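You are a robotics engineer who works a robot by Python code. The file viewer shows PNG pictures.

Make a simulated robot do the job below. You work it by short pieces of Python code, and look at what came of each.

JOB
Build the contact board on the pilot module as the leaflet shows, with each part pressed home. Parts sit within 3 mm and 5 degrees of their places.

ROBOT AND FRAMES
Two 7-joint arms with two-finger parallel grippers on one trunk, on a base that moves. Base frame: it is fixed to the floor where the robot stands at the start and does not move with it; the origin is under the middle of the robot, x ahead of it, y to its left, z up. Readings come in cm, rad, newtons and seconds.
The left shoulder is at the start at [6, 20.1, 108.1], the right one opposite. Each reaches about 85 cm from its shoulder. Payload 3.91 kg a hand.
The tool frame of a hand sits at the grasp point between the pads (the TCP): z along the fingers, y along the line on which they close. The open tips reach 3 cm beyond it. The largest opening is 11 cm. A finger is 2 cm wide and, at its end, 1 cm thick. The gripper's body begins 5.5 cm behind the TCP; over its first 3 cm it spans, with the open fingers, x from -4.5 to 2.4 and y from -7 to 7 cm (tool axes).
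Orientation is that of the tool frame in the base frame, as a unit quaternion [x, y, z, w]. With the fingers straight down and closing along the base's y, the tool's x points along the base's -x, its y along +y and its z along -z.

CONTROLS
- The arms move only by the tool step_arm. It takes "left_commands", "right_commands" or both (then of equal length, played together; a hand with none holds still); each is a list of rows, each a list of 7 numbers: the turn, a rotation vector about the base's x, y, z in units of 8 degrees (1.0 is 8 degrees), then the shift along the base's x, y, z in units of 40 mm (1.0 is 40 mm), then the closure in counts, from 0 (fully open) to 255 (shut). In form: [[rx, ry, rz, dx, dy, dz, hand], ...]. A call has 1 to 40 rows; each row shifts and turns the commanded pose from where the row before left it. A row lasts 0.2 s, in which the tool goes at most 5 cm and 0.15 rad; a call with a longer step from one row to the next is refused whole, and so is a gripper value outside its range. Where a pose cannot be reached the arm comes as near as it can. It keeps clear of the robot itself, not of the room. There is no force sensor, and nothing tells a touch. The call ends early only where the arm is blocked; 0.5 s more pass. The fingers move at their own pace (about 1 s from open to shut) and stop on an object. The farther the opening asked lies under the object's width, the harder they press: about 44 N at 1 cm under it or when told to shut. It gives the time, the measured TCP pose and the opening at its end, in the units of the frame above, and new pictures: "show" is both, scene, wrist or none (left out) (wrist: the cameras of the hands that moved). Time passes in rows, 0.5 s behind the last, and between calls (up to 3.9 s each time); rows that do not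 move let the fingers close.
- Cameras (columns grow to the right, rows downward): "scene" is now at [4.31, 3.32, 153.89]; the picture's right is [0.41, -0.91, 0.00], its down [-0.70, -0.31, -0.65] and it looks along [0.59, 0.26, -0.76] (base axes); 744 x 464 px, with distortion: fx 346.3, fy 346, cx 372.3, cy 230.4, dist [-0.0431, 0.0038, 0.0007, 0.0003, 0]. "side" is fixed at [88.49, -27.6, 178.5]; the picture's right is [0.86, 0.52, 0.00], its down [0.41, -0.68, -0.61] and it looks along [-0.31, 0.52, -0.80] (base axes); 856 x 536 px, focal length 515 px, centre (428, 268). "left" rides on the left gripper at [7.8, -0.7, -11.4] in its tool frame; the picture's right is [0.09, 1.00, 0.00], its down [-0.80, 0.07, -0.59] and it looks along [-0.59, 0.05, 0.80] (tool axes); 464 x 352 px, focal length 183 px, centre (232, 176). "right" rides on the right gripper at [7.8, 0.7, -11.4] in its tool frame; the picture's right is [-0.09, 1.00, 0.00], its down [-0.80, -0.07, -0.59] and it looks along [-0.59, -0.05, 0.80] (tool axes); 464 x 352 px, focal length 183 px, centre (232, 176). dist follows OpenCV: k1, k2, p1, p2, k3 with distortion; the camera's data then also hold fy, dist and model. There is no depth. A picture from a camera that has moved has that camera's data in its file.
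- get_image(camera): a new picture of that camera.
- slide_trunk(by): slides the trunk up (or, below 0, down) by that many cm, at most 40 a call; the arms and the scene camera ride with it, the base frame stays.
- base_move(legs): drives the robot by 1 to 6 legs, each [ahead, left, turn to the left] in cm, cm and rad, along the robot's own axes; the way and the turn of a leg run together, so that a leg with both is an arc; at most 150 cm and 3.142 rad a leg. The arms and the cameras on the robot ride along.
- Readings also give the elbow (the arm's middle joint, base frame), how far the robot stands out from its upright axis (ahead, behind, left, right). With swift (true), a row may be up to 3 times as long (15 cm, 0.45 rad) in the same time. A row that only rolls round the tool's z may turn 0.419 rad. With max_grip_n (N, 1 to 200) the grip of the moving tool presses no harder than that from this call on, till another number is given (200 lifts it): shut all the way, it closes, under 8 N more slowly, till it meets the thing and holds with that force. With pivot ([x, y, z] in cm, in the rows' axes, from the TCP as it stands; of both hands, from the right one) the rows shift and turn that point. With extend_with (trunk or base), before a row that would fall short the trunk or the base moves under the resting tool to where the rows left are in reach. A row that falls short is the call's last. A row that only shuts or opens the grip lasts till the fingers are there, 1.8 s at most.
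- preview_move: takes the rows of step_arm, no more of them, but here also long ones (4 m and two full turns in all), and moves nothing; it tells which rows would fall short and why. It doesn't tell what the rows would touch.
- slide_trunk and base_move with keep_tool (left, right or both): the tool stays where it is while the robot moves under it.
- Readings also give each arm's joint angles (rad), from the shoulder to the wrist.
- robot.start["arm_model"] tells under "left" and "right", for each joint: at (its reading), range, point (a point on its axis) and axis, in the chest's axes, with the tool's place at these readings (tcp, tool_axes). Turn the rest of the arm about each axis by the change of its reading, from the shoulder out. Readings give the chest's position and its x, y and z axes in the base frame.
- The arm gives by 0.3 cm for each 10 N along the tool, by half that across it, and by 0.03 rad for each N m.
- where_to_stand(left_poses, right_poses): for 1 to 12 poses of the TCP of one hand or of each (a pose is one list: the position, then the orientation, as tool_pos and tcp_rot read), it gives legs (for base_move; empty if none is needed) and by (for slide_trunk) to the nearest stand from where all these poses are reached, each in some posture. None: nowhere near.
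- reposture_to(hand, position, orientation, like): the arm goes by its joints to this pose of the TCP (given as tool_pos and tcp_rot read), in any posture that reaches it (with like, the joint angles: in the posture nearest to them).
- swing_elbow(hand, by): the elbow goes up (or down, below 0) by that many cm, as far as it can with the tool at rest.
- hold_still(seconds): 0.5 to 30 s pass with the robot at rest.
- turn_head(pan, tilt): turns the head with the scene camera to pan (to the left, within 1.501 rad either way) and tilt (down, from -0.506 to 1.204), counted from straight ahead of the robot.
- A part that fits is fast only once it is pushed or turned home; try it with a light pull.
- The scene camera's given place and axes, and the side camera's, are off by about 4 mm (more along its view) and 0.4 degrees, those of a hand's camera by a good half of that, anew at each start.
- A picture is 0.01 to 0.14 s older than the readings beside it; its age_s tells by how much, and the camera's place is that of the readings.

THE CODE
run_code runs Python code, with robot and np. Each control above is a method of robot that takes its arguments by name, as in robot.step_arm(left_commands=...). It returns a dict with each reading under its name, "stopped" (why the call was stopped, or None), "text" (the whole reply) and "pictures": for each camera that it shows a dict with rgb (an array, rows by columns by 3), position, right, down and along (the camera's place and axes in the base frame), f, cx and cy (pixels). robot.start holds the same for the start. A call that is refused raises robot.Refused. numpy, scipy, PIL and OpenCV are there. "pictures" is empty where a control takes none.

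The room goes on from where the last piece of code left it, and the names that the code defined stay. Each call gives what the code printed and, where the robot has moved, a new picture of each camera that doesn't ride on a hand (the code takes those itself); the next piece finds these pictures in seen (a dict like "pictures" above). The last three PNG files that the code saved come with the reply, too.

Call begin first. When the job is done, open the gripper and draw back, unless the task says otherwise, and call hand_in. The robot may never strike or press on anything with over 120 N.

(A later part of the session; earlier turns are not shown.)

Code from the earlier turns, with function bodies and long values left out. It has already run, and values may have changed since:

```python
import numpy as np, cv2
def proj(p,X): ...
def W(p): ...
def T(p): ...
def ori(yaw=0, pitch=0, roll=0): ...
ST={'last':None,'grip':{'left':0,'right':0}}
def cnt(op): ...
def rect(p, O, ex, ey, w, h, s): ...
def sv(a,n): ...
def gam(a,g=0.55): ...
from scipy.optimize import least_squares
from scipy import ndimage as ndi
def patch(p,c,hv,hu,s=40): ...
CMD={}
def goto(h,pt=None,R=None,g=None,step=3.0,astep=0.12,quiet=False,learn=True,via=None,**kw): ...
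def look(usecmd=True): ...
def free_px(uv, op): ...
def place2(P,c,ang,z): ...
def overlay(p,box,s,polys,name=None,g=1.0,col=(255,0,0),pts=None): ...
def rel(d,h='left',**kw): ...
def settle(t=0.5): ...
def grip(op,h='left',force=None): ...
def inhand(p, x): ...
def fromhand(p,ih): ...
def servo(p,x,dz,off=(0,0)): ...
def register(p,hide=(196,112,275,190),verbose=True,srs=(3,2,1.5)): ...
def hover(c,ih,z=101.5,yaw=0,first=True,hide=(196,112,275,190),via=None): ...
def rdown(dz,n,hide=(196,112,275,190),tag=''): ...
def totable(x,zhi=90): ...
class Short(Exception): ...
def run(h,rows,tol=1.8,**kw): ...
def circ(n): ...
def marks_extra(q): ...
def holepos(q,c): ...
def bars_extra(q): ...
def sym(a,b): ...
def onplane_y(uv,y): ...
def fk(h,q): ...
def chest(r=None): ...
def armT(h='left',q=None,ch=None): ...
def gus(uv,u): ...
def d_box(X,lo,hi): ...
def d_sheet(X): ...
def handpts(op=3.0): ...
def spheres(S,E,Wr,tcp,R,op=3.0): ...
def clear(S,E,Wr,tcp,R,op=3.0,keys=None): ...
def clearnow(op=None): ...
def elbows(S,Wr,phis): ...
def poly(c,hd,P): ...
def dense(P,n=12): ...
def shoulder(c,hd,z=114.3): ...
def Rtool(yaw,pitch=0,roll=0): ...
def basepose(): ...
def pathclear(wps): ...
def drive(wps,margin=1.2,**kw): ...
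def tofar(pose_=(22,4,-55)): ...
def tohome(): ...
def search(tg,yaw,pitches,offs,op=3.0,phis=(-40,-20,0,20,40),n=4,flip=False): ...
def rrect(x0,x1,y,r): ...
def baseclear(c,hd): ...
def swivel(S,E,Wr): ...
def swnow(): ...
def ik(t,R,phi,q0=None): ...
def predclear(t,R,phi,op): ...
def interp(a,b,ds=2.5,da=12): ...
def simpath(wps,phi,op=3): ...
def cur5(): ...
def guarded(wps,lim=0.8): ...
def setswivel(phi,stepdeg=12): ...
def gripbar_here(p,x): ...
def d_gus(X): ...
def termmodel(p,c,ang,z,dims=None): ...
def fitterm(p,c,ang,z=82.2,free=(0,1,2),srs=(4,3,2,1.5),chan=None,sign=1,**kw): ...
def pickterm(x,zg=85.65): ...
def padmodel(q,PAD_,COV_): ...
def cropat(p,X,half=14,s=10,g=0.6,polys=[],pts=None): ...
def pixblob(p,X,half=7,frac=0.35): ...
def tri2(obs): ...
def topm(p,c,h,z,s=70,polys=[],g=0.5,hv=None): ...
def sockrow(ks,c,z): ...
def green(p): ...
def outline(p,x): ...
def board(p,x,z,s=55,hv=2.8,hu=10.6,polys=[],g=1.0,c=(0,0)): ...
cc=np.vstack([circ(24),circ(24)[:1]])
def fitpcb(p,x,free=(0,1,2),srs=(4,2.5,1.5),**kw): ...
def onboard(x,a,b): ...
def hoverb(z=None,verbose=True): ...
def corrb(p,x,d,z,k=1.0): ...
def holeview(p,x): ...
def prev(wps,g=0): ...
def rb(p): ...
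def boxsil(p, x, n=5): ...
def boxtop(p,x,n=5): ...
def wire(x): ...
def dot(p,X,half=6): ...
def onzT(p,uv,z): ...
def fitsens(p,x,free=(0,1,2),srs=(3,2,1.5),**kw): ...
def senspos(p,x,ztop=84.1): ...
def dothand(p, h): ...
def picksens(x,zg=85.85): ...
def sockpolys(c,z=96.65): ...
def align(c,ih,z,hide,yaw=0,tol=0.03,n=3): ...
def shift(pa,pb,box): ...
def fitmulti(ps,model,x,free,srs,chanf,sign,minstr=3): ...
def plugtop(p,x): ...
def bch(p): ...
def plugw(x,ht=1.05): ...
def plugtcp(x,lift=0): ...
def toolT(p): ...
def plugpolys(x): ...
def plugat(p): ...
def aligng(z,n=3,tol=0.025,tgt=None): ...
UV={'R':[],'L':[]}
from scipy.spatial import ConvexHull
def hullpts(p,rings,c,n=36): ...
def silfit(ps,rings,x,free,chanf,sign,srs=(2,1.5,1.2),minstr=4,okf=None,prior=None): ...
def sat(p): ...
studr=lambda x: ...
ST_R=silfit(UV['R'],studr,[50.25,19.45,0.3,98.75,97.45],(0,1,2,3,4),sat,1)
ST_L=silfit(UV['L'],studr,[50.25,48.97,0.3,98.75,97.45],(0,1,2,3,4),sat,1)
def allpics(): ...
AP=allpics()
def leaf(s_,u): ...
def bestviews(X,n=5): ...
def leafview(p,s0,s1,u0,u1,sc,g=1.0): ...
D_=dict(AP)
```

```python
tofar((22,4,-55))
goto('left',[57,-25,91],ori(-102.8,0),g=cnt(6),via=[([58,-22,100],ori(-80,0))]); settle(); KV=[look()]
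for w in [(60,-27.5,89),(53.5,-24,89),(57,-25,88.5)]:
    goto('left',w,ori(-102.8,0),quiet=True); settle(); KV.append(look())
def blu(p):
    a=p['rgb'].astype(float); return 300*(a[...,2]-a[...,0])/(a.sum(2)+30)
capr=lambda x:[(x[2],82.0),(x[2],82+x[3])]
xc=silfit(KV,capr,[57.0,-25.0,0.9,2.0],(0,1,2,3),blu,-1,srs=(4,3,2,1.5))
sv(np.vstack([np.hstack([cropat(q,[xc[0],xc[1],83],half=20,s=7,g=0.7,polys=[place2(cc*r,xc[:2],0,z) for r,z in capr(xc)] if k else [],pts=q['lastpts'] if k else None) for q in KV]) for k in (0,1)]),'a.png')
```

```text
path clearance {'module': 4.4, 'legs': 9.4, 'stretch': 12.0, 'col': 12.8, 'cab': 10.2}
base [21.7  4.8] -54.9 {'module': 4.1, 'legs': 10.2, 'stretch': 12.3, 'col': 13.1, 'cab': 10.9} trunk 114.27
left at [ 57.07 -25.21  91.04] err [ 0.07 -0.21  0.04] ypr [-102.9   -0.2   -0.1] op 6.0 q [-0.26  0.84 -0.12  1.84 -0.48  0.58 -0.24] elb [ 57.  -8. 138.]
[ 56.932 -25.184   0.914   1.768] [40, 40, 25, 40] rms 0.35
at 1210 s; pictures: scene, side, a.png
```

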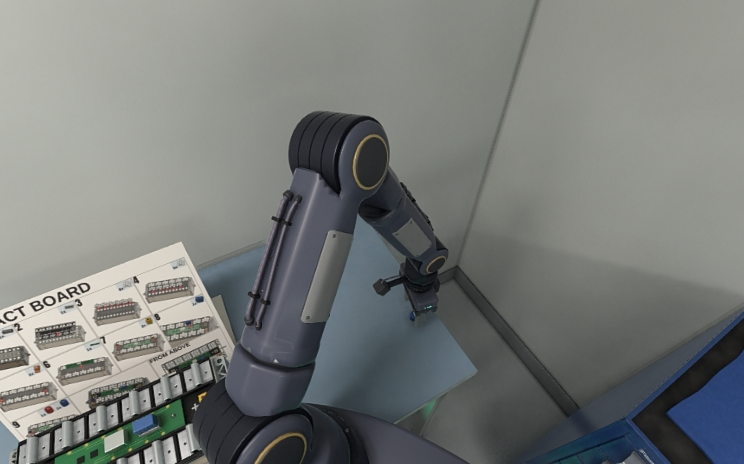

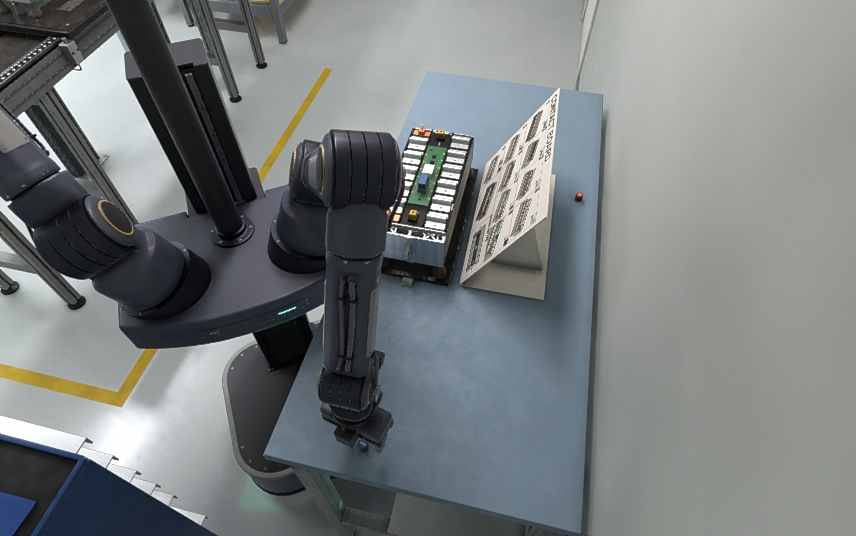

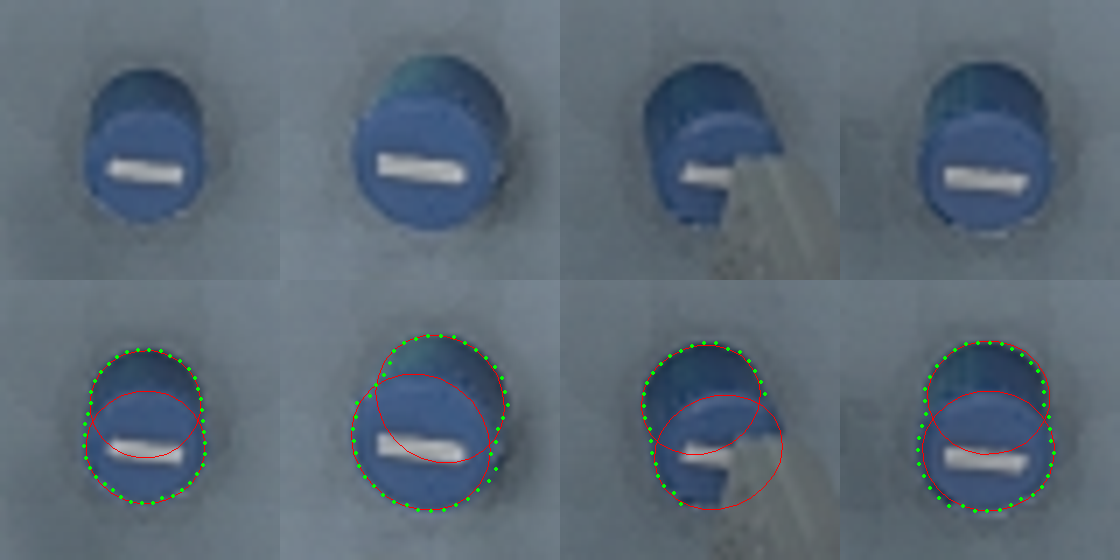

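```python
def mark(p,c,z,s=60):
    a=patch(p,[c[0],c[1],z],0.85,0.85,s).astype(float); g=a[...,1]+0.0; H,Wd=g.shape
    yy,xx=np.mgrid[:H,:Wd]; dv=0.85-(yy+.5)/s; du=0.85-(xx+.5)/s; ins=np.hypot(dv,du)<0.76
    lo=np.percentile(g[ins],25); hi=np.percentile(g[ins],96); m=np.clip((g-lo-0.3*(hi-lo))/(0.4*(hi-lo)),0,1)*ins
    cv_,cu_=(m*dv).sum()/m.sum(),(m*du).sum()/m.sum(); zc=(dv-cv_)+1j*(du-cu_)
    return np.array([c[0]+cv_,c[1]+cu_]),np.degrees(np.angle((m*zc**2).sum()))/2,np.degrees(np.angle((m*zc**4).sum()))/4
def fitcap(p,x,chanf,z0=82.0):
    return silfit([p],lambda y:[(0.91,z0),(0.91,z0+1.79)],x[:2],(0,1),chanf,-1,srs=(3,2,1.5))
for q in (KV[0],KV[1],KV[3]):
    x=fitcap(q,xc,blu); print(mark(q,x,83.82))
p=KV[3]; x=fitcap(p,xc,blu); ang=mark(p,x,83.82)[1]-90
grip(3.4)
servo(p,np.r_[x,np.radians(ang)],87.0-toolT(p)[2])
p=look(); x=fitcap(p,x,blu); mk=mark(p,x,83.82); print(mk)
servo(p,np.r_[x,np.radians(0.5*(ang+mk[1]-90))],85.38-toolT(p)[2])
p0=look(); x=fitcap(p0,x,blu); mk=mark(p0,x,83.82); print(inhand(p0,np.r_[x,np.radians(mk[1]-90),82]),inhand(p0,np.r_[mk[0],np.radians(mk[1]-90),82]))
r=grip(0,force=30); assert 1.5<r['left_opening']<2.0
p1=look(); x=fitcap(p1,x,blu); mk=mark(p1,x,83.82); ih=inhand(p1,np.r_[x,np.radians(mk[1]-90),82]); print(ih,inhand(p1,np.r_[mk[0],np.radians(mk[1]-90),82]))
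rel([0,0,3],step=0.8,quiet=True); settle()
p2=look(); xh=fromhand(p2,ih); x=fitcap(p2,xh,blu,xh[3]); mk=mark(p2,x,xh[3]+1.82); print(inhand(p2,np.r_[x,np.radians(mk[1]-90),xh[3]]),inhand(p2,np.r_[mk[0],np.radians(mk[1]-90),xh[3]]))
sv(np.hstack([overlay(q,(205,115,265,185),6,[],None,g=0.7,pts=q['lastpts']) for q in (p0,p1,p2)]),'a.png')
```

```text
[ 56.935 -25.16 ] [40] rms 0.16
(array([ 56.937, -25.213]), np.float64(-14.968298652164826), np.float64(-14.567652620032918))
[ 56.963 -25.193] [40] rms 0.29
(array([ 56.931, -25.237]), np.float64(-14.718575374842123), np.float64(-15.006361527521149))
[ 56.882 -25.201] [40] rms 0.23
(array([ 56.868, -25.257]), np.float64(-14.116157033319265), np.float64(-13.955040154114492))
[ 56.882 -25.201] [40] rms 0.23
opening 3.59
[ 56.959 -25.123] [40] rms 0.28
(array([ 56.961, -25.197]), np.float64(-14.175123352244523), np.float64(-13.96979150513937))
[ 56.885 -25.176] [40] rms 0.35
[ 0.052 -0.069  3.304  0.135] [ 0.124 -0.029  3.304  0.135]
opening 1.8
[ 56.972 -25.121] [13] rms 0.16
[ -0.057  -0.045   3.287 -11.126] [ -0.023  -0.      3.287 -11.126]
[ 56.934 -25.072] [15] rms 0.15
[-0.056  0.004  3.287 -8.659] [-0.038  0.017  3.287 -8.659]
at 1218 s; pictures: scene, side, a.png
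```

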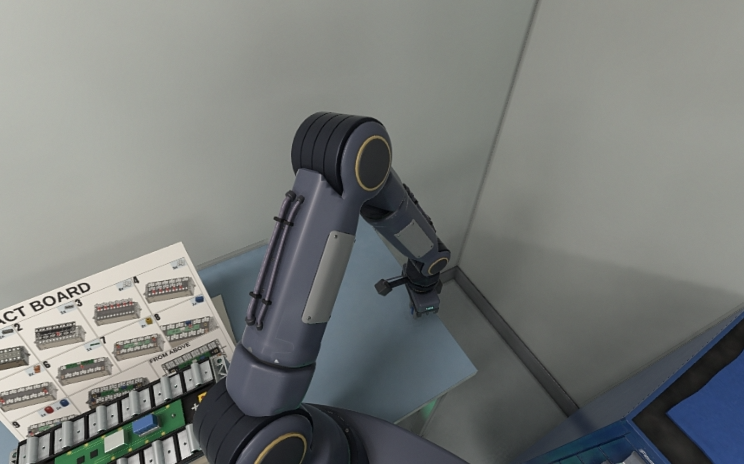

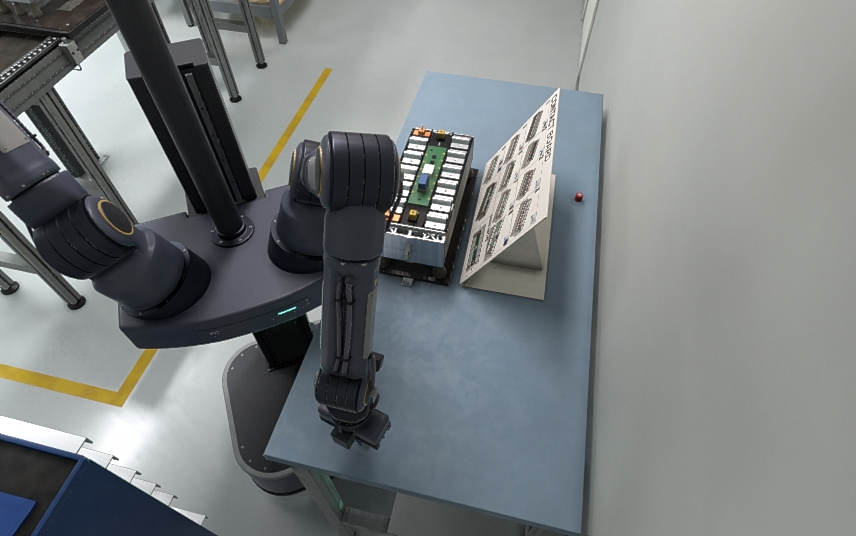

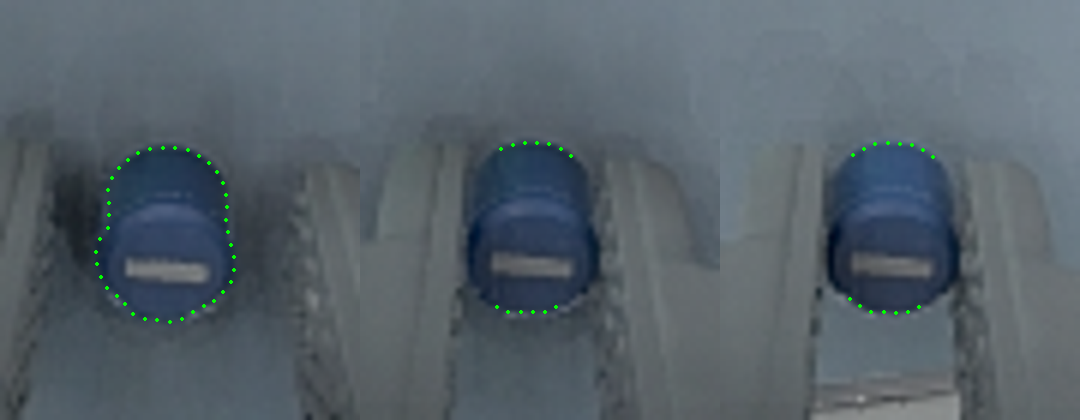

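```python
ih=np.array([-0.056,0.0,3.29,0]); HC=(213,125,255,185)
t=T(CMD['left'][0]); goto('left',[t[0]+1,t[1]+3,102],ori(-70,0),quiet=True)
tohome()
c=np.array([50.28,48.93]); ST_L[:2]=c
p,d,e=hover(c,ih,z=104.5,hide=HC,via=[([50.3,48.9,106],ori(0,0))])
def studp(x): return [place2(cc*r,x[:2],0,z) for r,z in studr(x)]
def capp(p): x=fromhand(p,ih); return [place2(cc*0.9,x[:2],0,x[3]),place2(cc*0.9,x[:2],0,x[3]+1.8)]
A=[overlay(p,(195,105,275,185),7,studp(ST_L)+capp(p),None,g=0.8)]
p,d,e=align(c,ih,102.55,HC)
A.append(overlay(p,(195,105,275,185),7,studp(ST_L)+capp(p),None,g=0.8))
sv(np.hstack(A),'a.png')
```

```text
path clearance {'module': 4.1, 'legs': 10.2, 'stretch': 12.3, 'col': 13.1, 'cab': 10.9}
base [15.1  7.6] -0.6 {'module': 14.9, 'legs': 10.7, 'stretch': 24.4, 'col': 32.0, 'cab': 21.1} trunk 114.2
left at [ 50.36  48.96 104.56] err [0.03 0.03 0.06] ypr [-0.3 -0.1  0.1] op 1.8 q [ 0.04  0.21 -0.54  1.92 -0.25  0.87 -0.42] elb [ 29.  39. 145.]
register [-0.26  0.08 -0.04] [-0.02 -0.01 -0.01] n 74 rms 0.38 sd [0.03 0.02 0.04] tool [ 50.06  49.03 104.52]
hover corr [ 0.27 -0.1 ] [-0.11 -0.03  0.04]
register [-0.26  0.09 -0.04] [-0.02 -0.01 -0.01] n 74 rms 0.38 sd [0.03 0.02 0.04] tool [ 50.06  49.03 104.52]
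hover corr [ 0.27 -0.1 ] [-0.11 -0.03  0.04]
register [-0.13  0.08 -0.05] [ 0.02  0.01 -0.02] n 60 rms 0.32 sd [0.03 0.02 0.05] tool [ 50.48  48.88 102.53]
hover corr [-0.14  0.05] [-0.16 -0.13  0.04]
register [-0.13  0.07 -0.03] [ 0.01  0.01 -0.02] n 60 rms 0.26 sd [0.03 0.02 0.05] tool [ 50.38  48.91 102.61]
hover corr [-0.04  0.01] [ 0.39 -0.08  0.12]
register [-0.21  0.06 -0.04] [ 0.    0.01 -0.02] n 58 rms 0.31 sd [0.03 0.02 0.05] tool [ 50.35  48.95 102.5 ]
hover corr [-0.   -0.02] [-0.17 -0.21  0.09]
at 1232 s; pictures: scene, side, a.png
```

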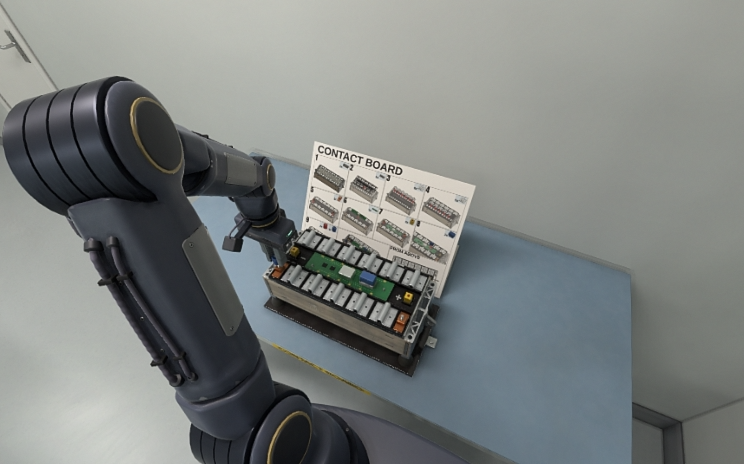

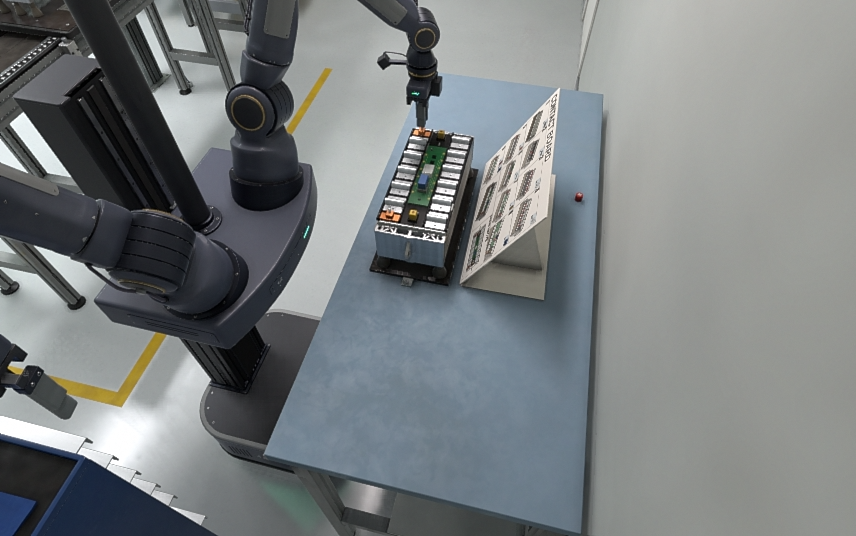

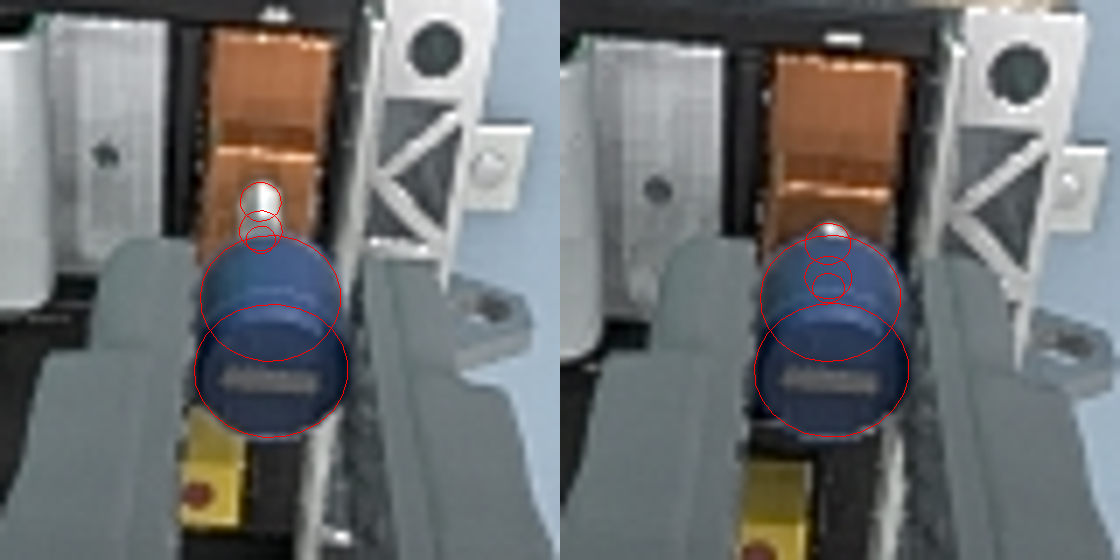

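```python
def lower(hide,zstop,dz=0.2,lim=0.2,nmax=14):
    out=[]
    for i in range(nmax):
        out+=rdown(dz,1,hide=hide); t=toolT(out[-1])
        if t[2]-T(CMD['left'][0])[2]>lim or t[2]<zstop: break
    return out
o=lower(HC,100.3)
print('cap bottom',fromhand(o[-1],ih))
sv(np.hstack([overlay(q,(205,115,265,185),6,[],None,g=0.8) for q in (o[0],o[len(o)//2],o[-1])]),'a.png')
```

```text
cmd z 102.31 tool [ 50.3   48.9  102.35] dz 0.03 ypr [-0.21 -0.18  0.05] op 1.8 n 56 rms 0.35
 cmd z 102.11 tool [ 50.33  48.91 102.11] dz 0.00 ypr [-0.17 -0.23  0.11] op 1.8 n 54 rms 0.31
 cmd z 101.91 tool [ 50.28  48.96 101.9 ] dz -0.01 ypr [-0.09 -0.2   0.06] op 1.8 n 52 rms 0.22
 cmd z 101.71 tool [ 50.33  48.92 101.67] dz -0.04 ypr [-0.12 -0.27  0.05] op 1.8 n 51 rms 0.31
 cmd z 101.51 tool [ 50.25  48.93 101.49] dz -0.02 ypr [-0.15 -0.23  0.06] op 1.8 n 50 rms 0.33
 cmd z 101.31 tool [ 50.31  48.98 101.29] dz -0.03 ypr [-0.12 -0.22  0.05] op 1.8 n 50 rms 0.40
 cmd z 101.11 tool [ 50.24  48.96 101.1 ] dz -0.02 ypr [-0.1  -0.16 -0.05] op 1.8 n 48 rms 0.35
 cmd z 100.91 tool [ 50.28  48.95 100.96] dz 0.04 ypr [-0.15 -0.2   0.1 ] op 1.8 n 48 rms 0.40
 cmd z 100.71 tool [ 50.23  48.99 100.84] dz 0.12 ypr [-0.16 -0.24  0.08] op 1.8 n 44 rms 0.38
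 cmd z 100.51 tool [ 50.24  48.98 100.81] dz 0.30 ypr [-0.16 -0.19  0.1 ] op 1.8 n 47 rms 0.39
cap bottom [50.176 48.99  -0.003 97.524]
at 1238 s; pictures: scene, side, a.png
```

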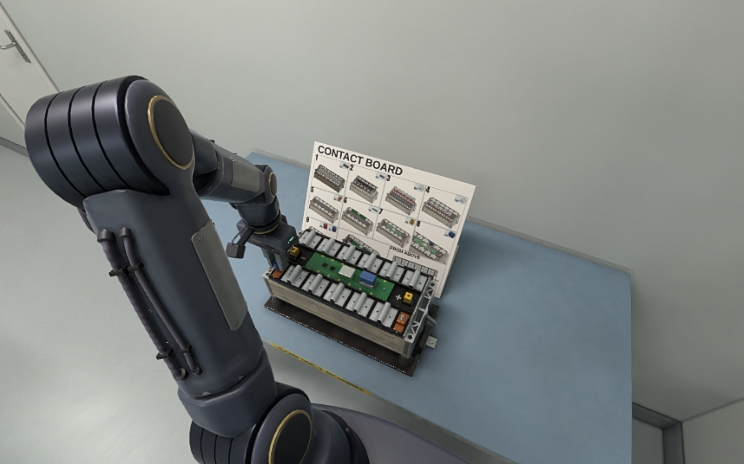

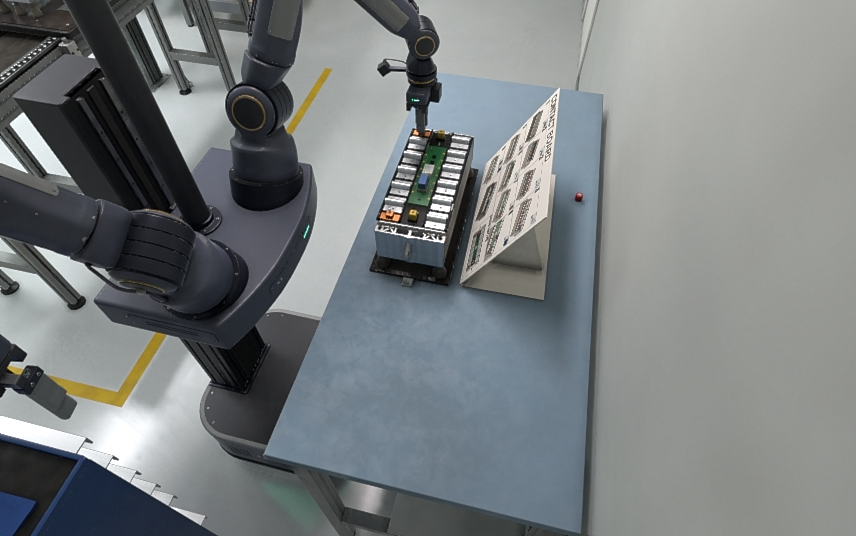

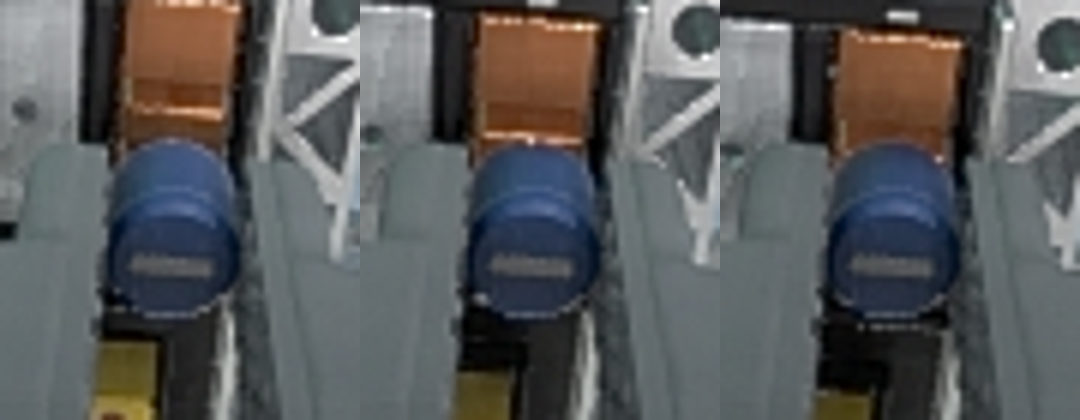

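```python
o2=rdown(0.32,2,hide=HC)
zt=toolT(o2[-1])[2]; zc=T(CMD['left'][0])[2]
o2+=rdown(-(zt+0.02-zc),1,hide=HC)+rdown(-0.07,2,hide=HC)
for q in o2: print(shift(o2[1],q,(100,40,220,130)).round(2),shift(o2[1],q,(226,145,242,166)).round(2))
o2+=rdown(0.52,2,hide=HC)
rel([0,0,0.88],learn=False,quiet=True,step=0.4)
grip(2.8); rel([0,0,2.8],step=0.8,learn=False,quiet=True); grip(7)
p=register(look(),None); pC1=p; print(mark(p,c,99.33))
sv(np.hstack([overlay(p,(195,105,275,185),7,pl_,None,g=0.8) for pl_ in ([],[place2(cc*0.9,c,0,97.52),place2(cc*0.9,c,0,99.32)])]),'a.png')
```

```text
cmd z 100.19 tool [ 50.28  48.94 100.83] dz 0.64 ypr [-0.09  0.02  0.05] op 1.8 n 47 rms 0.38
 cmd z 99.87 tool [ 50.29  48.93 100.81] dz 0.93 ypr [0.   0.19 0.13] op 1.8 n 48 rms 0.33
 cmd z 100.83 tool [ 50.3   48.94 100.84] dz 0.01 ypr [-0.15  0.04  0.03] op 1.8 n 48 rms 0.34
 cmd z 100.90 tool [ 50.3   48.94 100.84] dz -0.06 ypr [-0.16  0.04  0.02] op 1.8 n 48 rms 0.33
 cmd z 100.97 tool [ 50.3   48.94 100.84] dz -0.13 ypr [-0.14  0.01  0.05] op 1.8 n 47 rms 0.35
[-0.05  0.14] [-0.07  0.  ]
[0. 0.] [-0. -0.]
[0.02 0.07] [-0.12  0.01]
[0.04 0.12] [-0.1  -0.02]
[0.04 0.11] [-0.05  0.01]
 cmd z 100.45 tool [ 50.29  48.94 100.83] dz 0.39 ypr [-0.13  0.1   0.04] op 1.8 n 48 rms 0.30
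 cmd z 99.93 tool [ 50.28  48.94 100.83] dz 0.90 ypr [-0.03  0.14  0.08] op 1.8 n 47 rms 0.37
opening 2.82
opening 6.95
register [-0.14  0.06 -0.01] [-0.   -0.01 -0.03] n 78 rms 0.34 sd [0.03 0.02 0.04] tool [ 50.42  48.93 103.55]
(array([50.352, 48.968]), np.float64(89.96210749172525), np.float64(0.030513177426598287))
at 1249 s; pictures: scene, side, a.png
```

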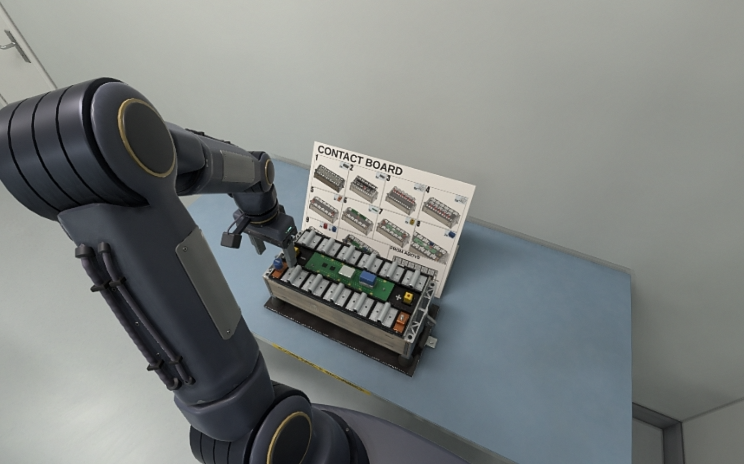

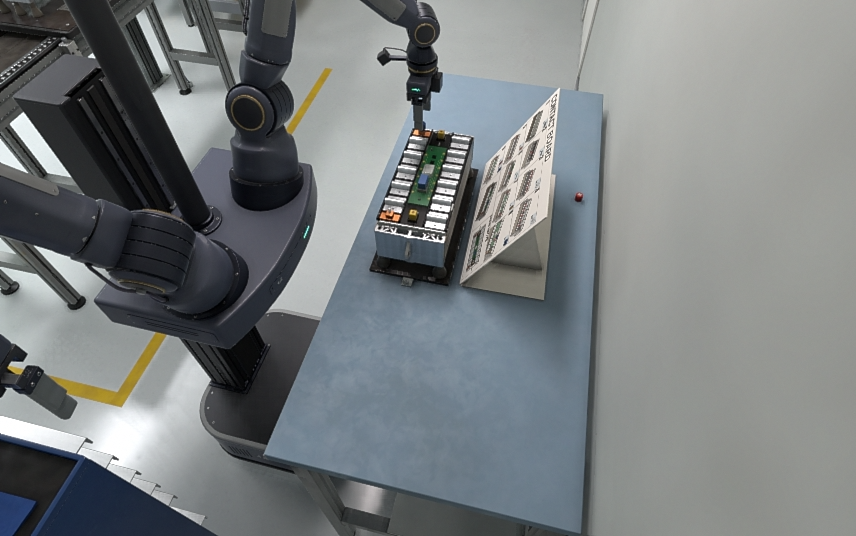

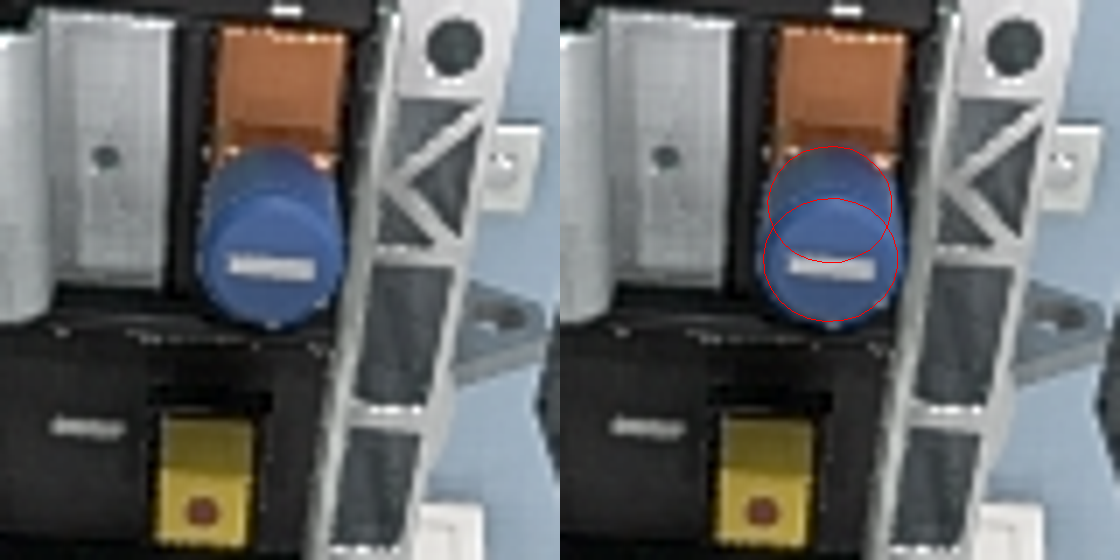

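```python
t=T(CMD['left'][0])
goto('left',[52,28,108],ori(0,0),g=cnt(3.6),via=[([t[0],t[1],108],None)]); print(swnow())
drive([(8,8,0),(8,55,0)])
print(cur5())
```

```text
left at [ 52.26  28.04 108.01] err [0.26 0.04 0.01] ypr [-0.   0.3 -0.1] op 3.57 q [-0.38  0.21 -0.27  2.05 -0.36  0.96  0.34] elb [ 27.  36. 146.]
18.472384899781638
path clearance {'module': 14.9, 'legs': 10.6, 'stretch': 24.4, 'col': 32.0, 'cab': 21.1}
base [ 8.1 53.7] -1.0 {'module': 20.9, 'legs': 20.1, 'stretch': 31.3, 'col': 38.9, 'cab': 67.0} trunk 114.29
[ 45.349  73.663 108.003  -0.156   0.096]
at 1256 s; pictures: scene, side
```

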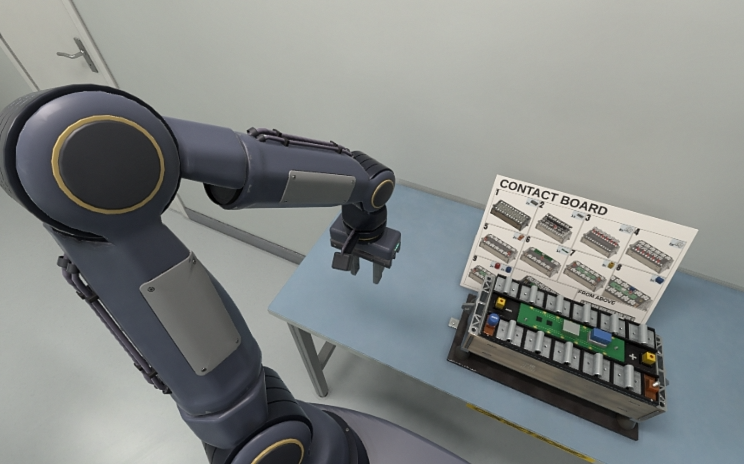

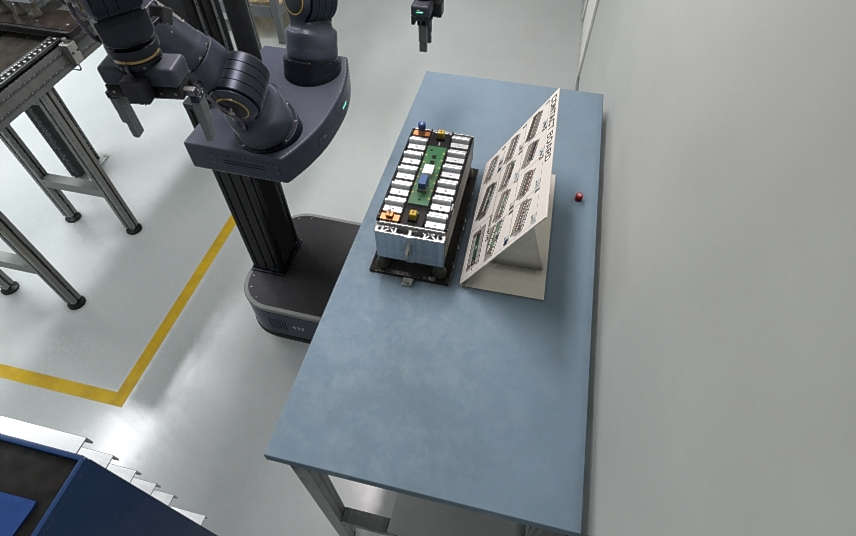

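```python
drive([(12,63,0),(12,63,-58),(22,63.5,-58)],margin=1.5)
drive([(27.7,63.5,-58)],margin=1.3)
print(cur5(),swnow(),clearnow(),np.round(ST['last']['left_joint angles'],2),armT()[0][1])
for phi in (15,25,35):
    print(phi); simpath([np.array(w,float) for w in [cur5(),(76,56,112,-60,0),(84,70,104,-80,0),(88,66,96,-95,0),(90.7,57,92,-95,0),(92,49.4,89,-95,0),(92,49.4,85.4,-95,0)]],phi,3.6)
```

```text
path clearance {'module': 7.0, 'legs': 7.9, 'stretch': 12.3, 'col': 12.1, 'cab': 67.0}
base [22.2 63. ] -57.9 {'module': 6.5, 'legs': 8.0, 'stretch': 12.1, 'col': 11.9, 'cab': 69.4} trunk 114.28
path clearance {'module': 3.0, 'legs': 3.2, 'stretch': 6.6, 'col': 6.4, 'cab': 69.4}
base [27.5 63.4] -57.9 {'module': 3.0, 'legs': 3.4, 'stretch': 6.8, 'col': 6.6, 'cab': 69.9} trunk 114.17
[ 64.884  43.441 108.004 -57.142   0.076] 18.46809600339026 {'sheet': 10.1, 'gusset': 11.3, 'wall': 27.0, 'module': 7.1} [-0.38  0.21 -0.27  2.05 -0.36  0.96  0.34] [ 47.697  69.222 114.227]
15
[ 76.  56. 112. -60.   0.] {'sheet': 2.1, 'gusset': 6.1, 'wall': 15.9, 'module': 7.5}
[ 84.  70. 104. -80.   0.] {'sheet': 1.5, 'gusset': 7.5, 'wall': 8.7, 'module': 15.4}
[ 88.  66.  96. -95.   0.] {'sheet': 4.9, 'gusset': 12.7, 'wall': 4.8, 'module': 17.6}
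[ 90.7  57.   92.  -95.    0. ] {'sheet': 2.7, 'gusset': 5.8, 'wall': 2.1, 'module': 17.6}
[ 92.   49.4  89.  -95.    0. ] {'sheet': 4.5, 'gusset': 4.9, 'wall': 0.8, 'module': 17.6}
[ 92.   49.4  85.4 -95.    0. ] {'sheet': 2.9, 'gusset': 3.8, 'wall': 0.8, 'module': 17.6}
25
[ 76.  56. 112. -60.   0.] {'sheet': 2.1, 'gusset': 6.1, 'wall': 15.9, 'module': 7.5}
[ 84.  70. 104. -80.   0.] {'sheet': 1.5, 'gusset': 7.5, 'wall': 8.7, 'module': 15.4}
[ 88.  66.  96. -95.   0.] {'sheet': 4.9, 'gusset': 12.7, 'wall': 4.8, 'module': 17.6}
[ 90.7  57.   92.  -95.    0. ] {'sheet': 2.7, 'gusset': 5.8, 'wall': 2.1, 'module': 17.6}
[ 92.   49.4  89.  -95.    0. ] {'sheet': 4.5, 'gusset': 4.9, 'wall': 0.8, 'module': 17.6}
[ 92.   49.4  85.4 -95.    0. ] {'sheet': 3.0, 'gusset': 3.8, 'wall': 0.8, 'module': 17.6}
35
[ 76.  56. 112. -60.   0.] {'sheet': 2.1, 'gusset': 6.1, 'wall': 15.9, 'module': 7.5}
[ 84.  70. 104. -80.   0.] {'sheet': 1.5, 'gusset': 7.5, 'wall': 8.7, 'module': 15.4}
[ 88.  66.  96. -95.   0.] {'sheet': 4.9, 'gusset': 12.7, 'wall': 4.8, 'module': 17.6}
[ 90.7  57.   92.  -95.    0. ] {'sheet': 2.7, 'gusset': 5.8, 'wall': 2.1, 'module': 17.6}
[ 92.   49.4  89.  -95.    0. ] {'sheet': 4.5, 'gusset': 4.9, 'wall': 0.8, 'module': 17.6}
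[ 92.   49.4  85.4 -95.    0. ] {'sheet': 3.0, 'gusset': 3.8, 'wall': 0.8, 'module': 17.6}
at 1265 s; pictures: scene, side
```

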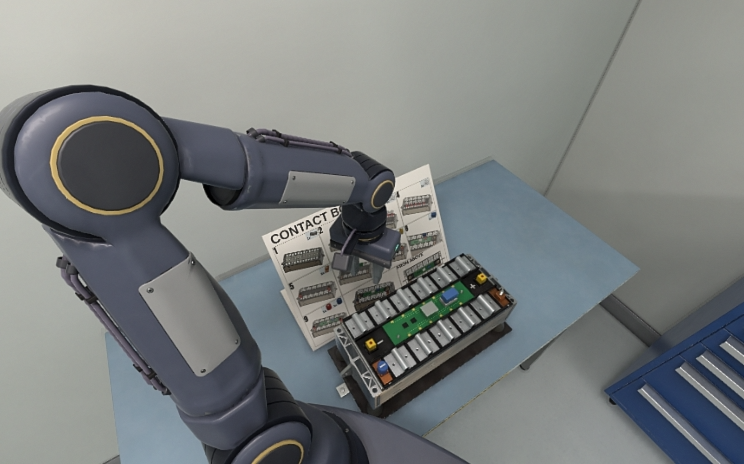

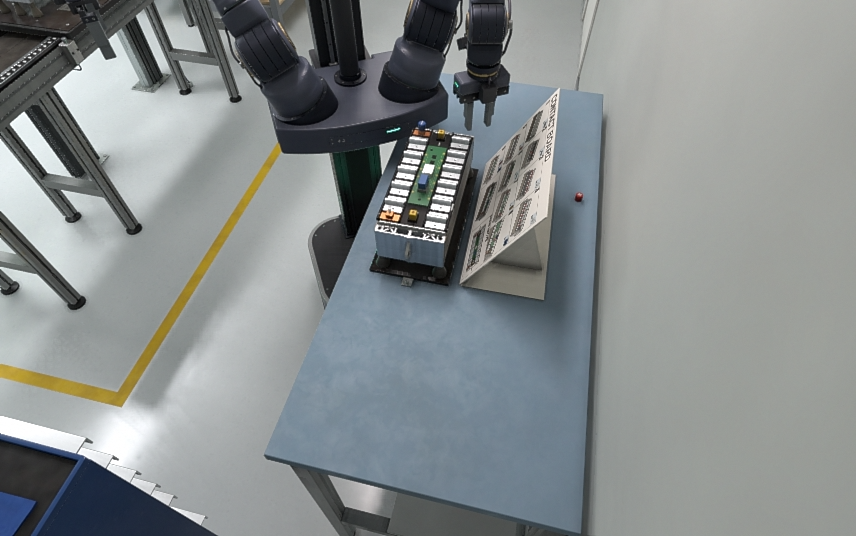

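```python
wp=[(71,46,118,-60,0),(82,62,118,-70,0),(85.5,70,112,-85,0),(86.5,69,100,-90,0),(88,66,96,-90,0)]
simpath([cur5()]+[np.array(w,float) for w in wp],swnow(),3.6)
prev(wp)
for w in wp:
    goto('left',w[:3],ori(w[3],w[4]),step=2.5); print(clearnow(),round(swnow()))
```

```text
[ 71.  46. 118. -60.   0.] {'sheet': 9.6, 'gusset': 10.4, 'wall': 20.9, 'module': 8.4}
[ 82.  62. 118. -70.   0.] {'sheet': 5.8, 'gusset': 7.4, 'wall': 10.2, 'module': 17.6}
[ 85.5  70.  112.  -85.    0. ] {'sheet': 7.0, 'gusset': 12.2, 'wall': 7.4, 'module': 17.6}
[ 86.5  69.  100.  -90.    0. ] {'sheet': 7.3, 'gusset': 15.2, 'wall': 6.5, 'module': 17.6}
[ 88.  66.  96. -90.   0.] {'sheet': 4.5, 'gusset': 12.3, 'wall': 5.0, 'module': 17.6}
every row is in reach
left at [ 70.86  45.96 117.9 ] err [-0.14 -0.04 -0.1 ] ypr [-60.1   0.1   0. ] op 3.57 q [-0.33  0.06 -0.29  1.79 -0.34  1.32  0.09] elb [ 58.  74. 146.]
{'sheet': 9.8, 'gusset': 10.4, 'wall': 21.0, 'module': 17.6} 24
left at [ 81.83  62.19 117.88] err [-0.17  0.19 -0.12] ypr [-70.2  -0.2  -0.1] op 3.57 q [-0.06 -0.09 -0.57  1.72 -0.36  1.34 -0.67] elb [ 56.  78. 146.]
{'sheet': 7.1, 'gusset': 12.0, 'wall': 10.4, 'module': 17.6} 25
left at [ 85.3   70.02 112.09] err [-0.2   0.02  0.09] ypr [-85.    0.3  -0.1] op 3.57 q [ 0.1   0.   -0.8   1.75 -0.23  1.12 -1.3 ] elb [ 58.  75. 146.]
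{'sheet': 11.5, 'gusset': 16.7, 'wall': 7.6, 'module': 17.8} 14
left at [ 86.48  68.94 100.1 ] err [-0.02 -0.06  0.1 ] ypr [-89.9   0.1   0.1] op 3.57 q [ 0.29  0.32 -0.79  1.85  0.07  0.75 -1.62] elb [ 65.  68. 143.]
{'sheet': 7.3, 'gusset': 15.1, 'wall': 6.5, 'module': 17.6} -3
left at [87.84 65.98 96.09] err [-0.16 -0.02  0.09] ypr [-90.1   0.    0.2] op 3.57 q [ 0.34  0.47 -0.72  1.81  0.16  0.68 -1.62] elb [ 68.  65. 141.]
{'sheet': 4.4, 'gusset': 12.3, 'wall': 5.2, 'module': 17.6} -6
at 1273 s; pictures: scene, side
```

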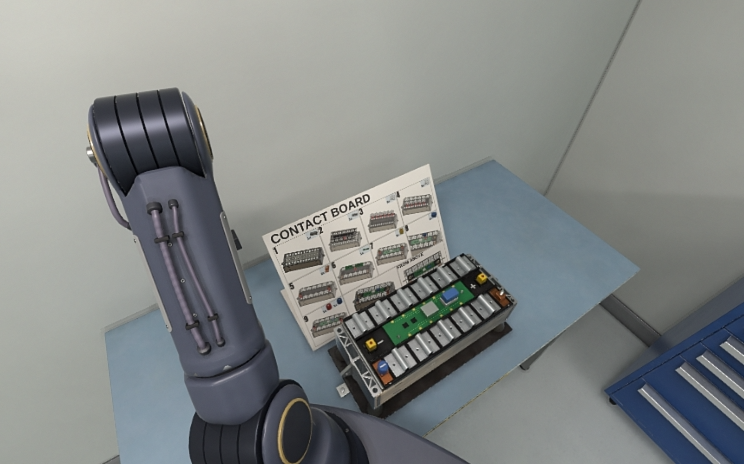

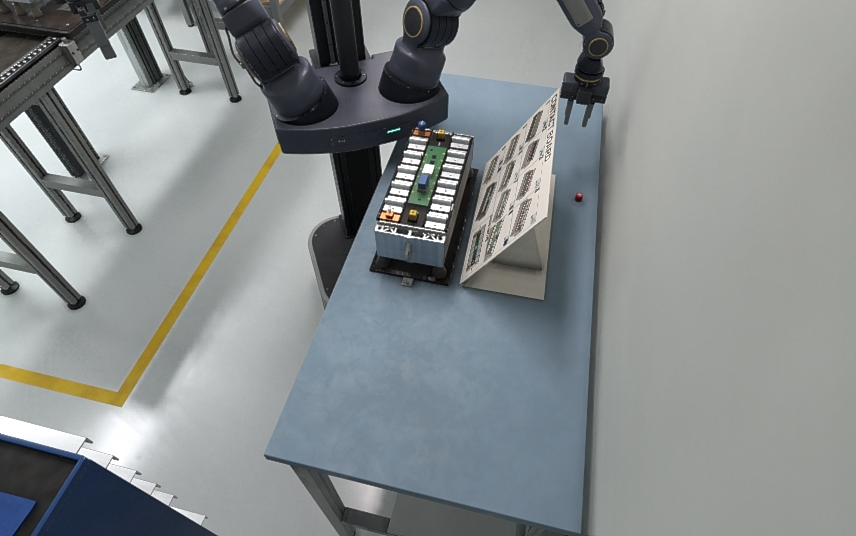

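```python
settle(); setswivel(25)
guarded([(90.5,62,92,-90,0),(91.0,55,89.5,-90,0)]); settle(); RV=[look()]
guarded([(91.3,50,88.5,-90,0)]); settle(); RV.append(look())
def red(p):
    a=p['rgb'].astype(float); return 300*(a[...,0]-a[...,2])/(a.sum(2)+30)
x=np.array([92.0,49.4]); out=[]
for q in RV:
    x=silfit([q],lambda y:[(0.91,82),(0.91,83.79)],x,(0,1),red,-1,srs=(4,3,2,1.5)); print(mark(q,x,83.82))
    out.append(cropat(q,[x[0],x[1],83],half=20,s=8,g=0.6,pts=q['lastpts']))
sv(np.hstack(out+[topm(RV[1],x,1.6,83.82,s=100,g=0.6)]),'a.png'); sv(gam(RV[1]['rgb'],0.7),'b.png')
```

```text
dev 0.3 swivel 4 [ 0.61  0.41 -0.36  1.8  -0.12  0.68 -1.4 ] None
dev 0.4 swivel 14 [ 0.95  0.39  0.08  1.8  -0.39  0.71 -1.17] None
dev 0.4 swivel 23 [ 1.24  0.42  0.45  1.81 -0.6   0.78 -1.  ] None
at [ 90.5  62.   92.  -90.    0. ] {'sheet': 3.8, 'gusset': 9.3, 'wall': 2.5, 'module': 17.6} swivel 26 q [ 1.11  0.58  0.39  1.69 -0.68  0.76 -0.9 ]
at [ 91.   55.   89.5 -90.    0. ] {'sheet': 4.2, 'gusset': 4.7, 'wall': 2.0, 'module': 17.7} swivel 29 q [ 0.93  0.72  0.36  1.59 -0.76  0.78 -0.71]
at [ 91.3  50.   88.5 -90.    0. ] {'sheet': 3.7, 'gusset': 4.0, 'wall': 1.9, 'module': 17.6} swivel 31 q [ 0.82  0.8   0.34  1.5  -0.77  0.82 -0.63]
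[92.268 49.306] [40] rms 0.21
(array([92.275, 49.265]), np.float64(46.16439346711649), np.float64(21.39116093499921))
[92.241 49.351] [32] rms 0.20
(array([92.256, 49.308]), np.float64(25.245240235893895), np.float64(20.88557330141334))
at 1287 s; pictures: scene, side, a.png, b.png
```

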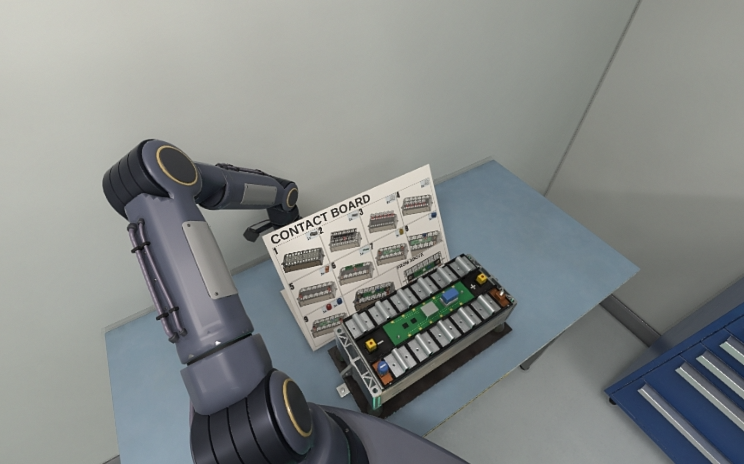

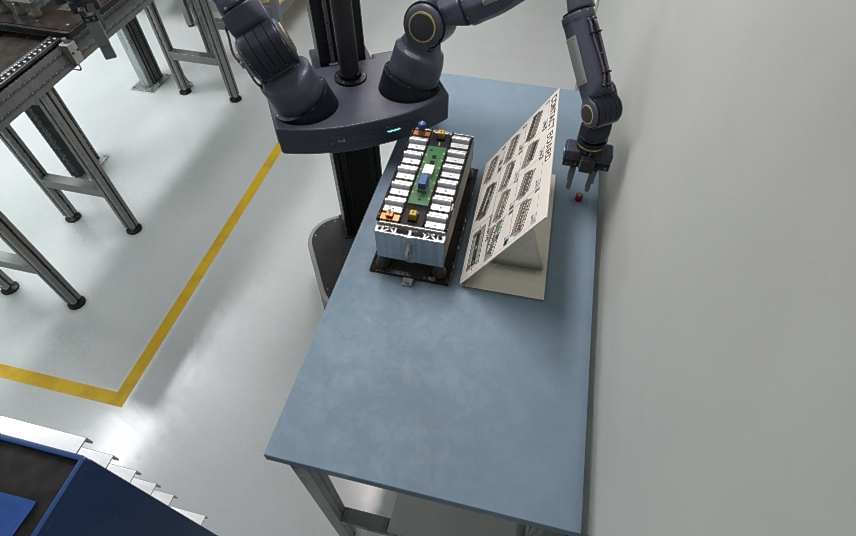

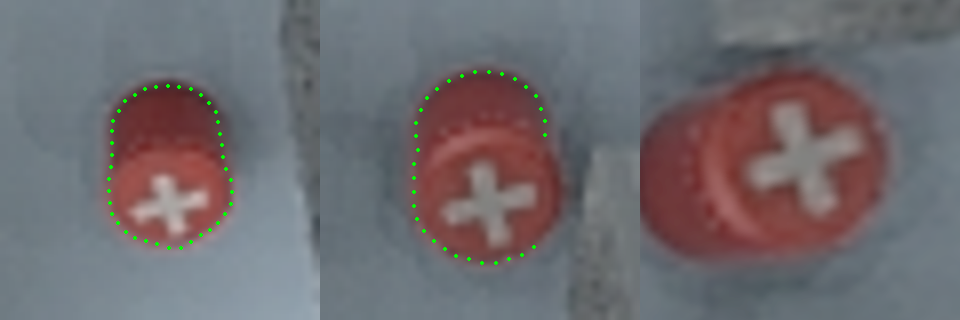

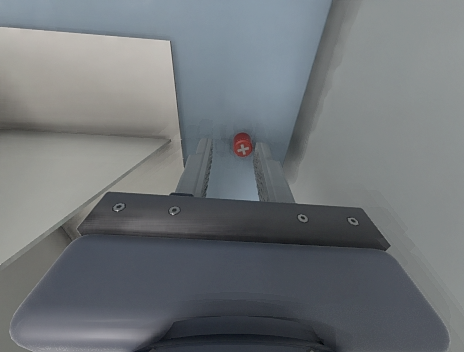

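```python
q=RV[1]
print([onzT(q,uv,82.5).round(1) for uv in [(171,42),(176,100),(182,150)]],[onzT(q,uv,82.0).round(1) for uv in [(331,2),(305,90),(287,150)]])
xr=x.copy()
grip(4.4)
guarded([(91.55,49.4,87.2,-90,0)]); settle()
p=look(); xr=fitcap(p,xr,red); print(inhand(p,np.r_[xr,0,82]),p['op'])
overlay(p,(160,90,310,195),6,[place2(cc*0.9,xr,0,82),place2(cc*0.9,xr,0,83.8)],'a.png',g=0.7)
```

```text
[array([85.8, 57.3, 82.5]), array([85.8, 53. , 82.5]), array([86. , 47.9, 82.5])] [array([97.3, 60.6, 82. ]), array([97.3, 54.8, 82. ]), array([97.3, 48.7, 82. ])]
opening 4.36
at [ 91.6  49.4  87.2 -90.    0. ] {'sheet': 3.5, 'gusset': 3.6, 'wall': 1.4, 'module': 17.6} swivel 31 q [ 0.81  0.84  0.34  1.46 -0.77  0.81 -0.64]
[92.227 49.352] [40] rms 0.18
[ 0.063  0.648  5.123 89.944] 4.36
at 1289 s; pictures: scene, side, a.png
```

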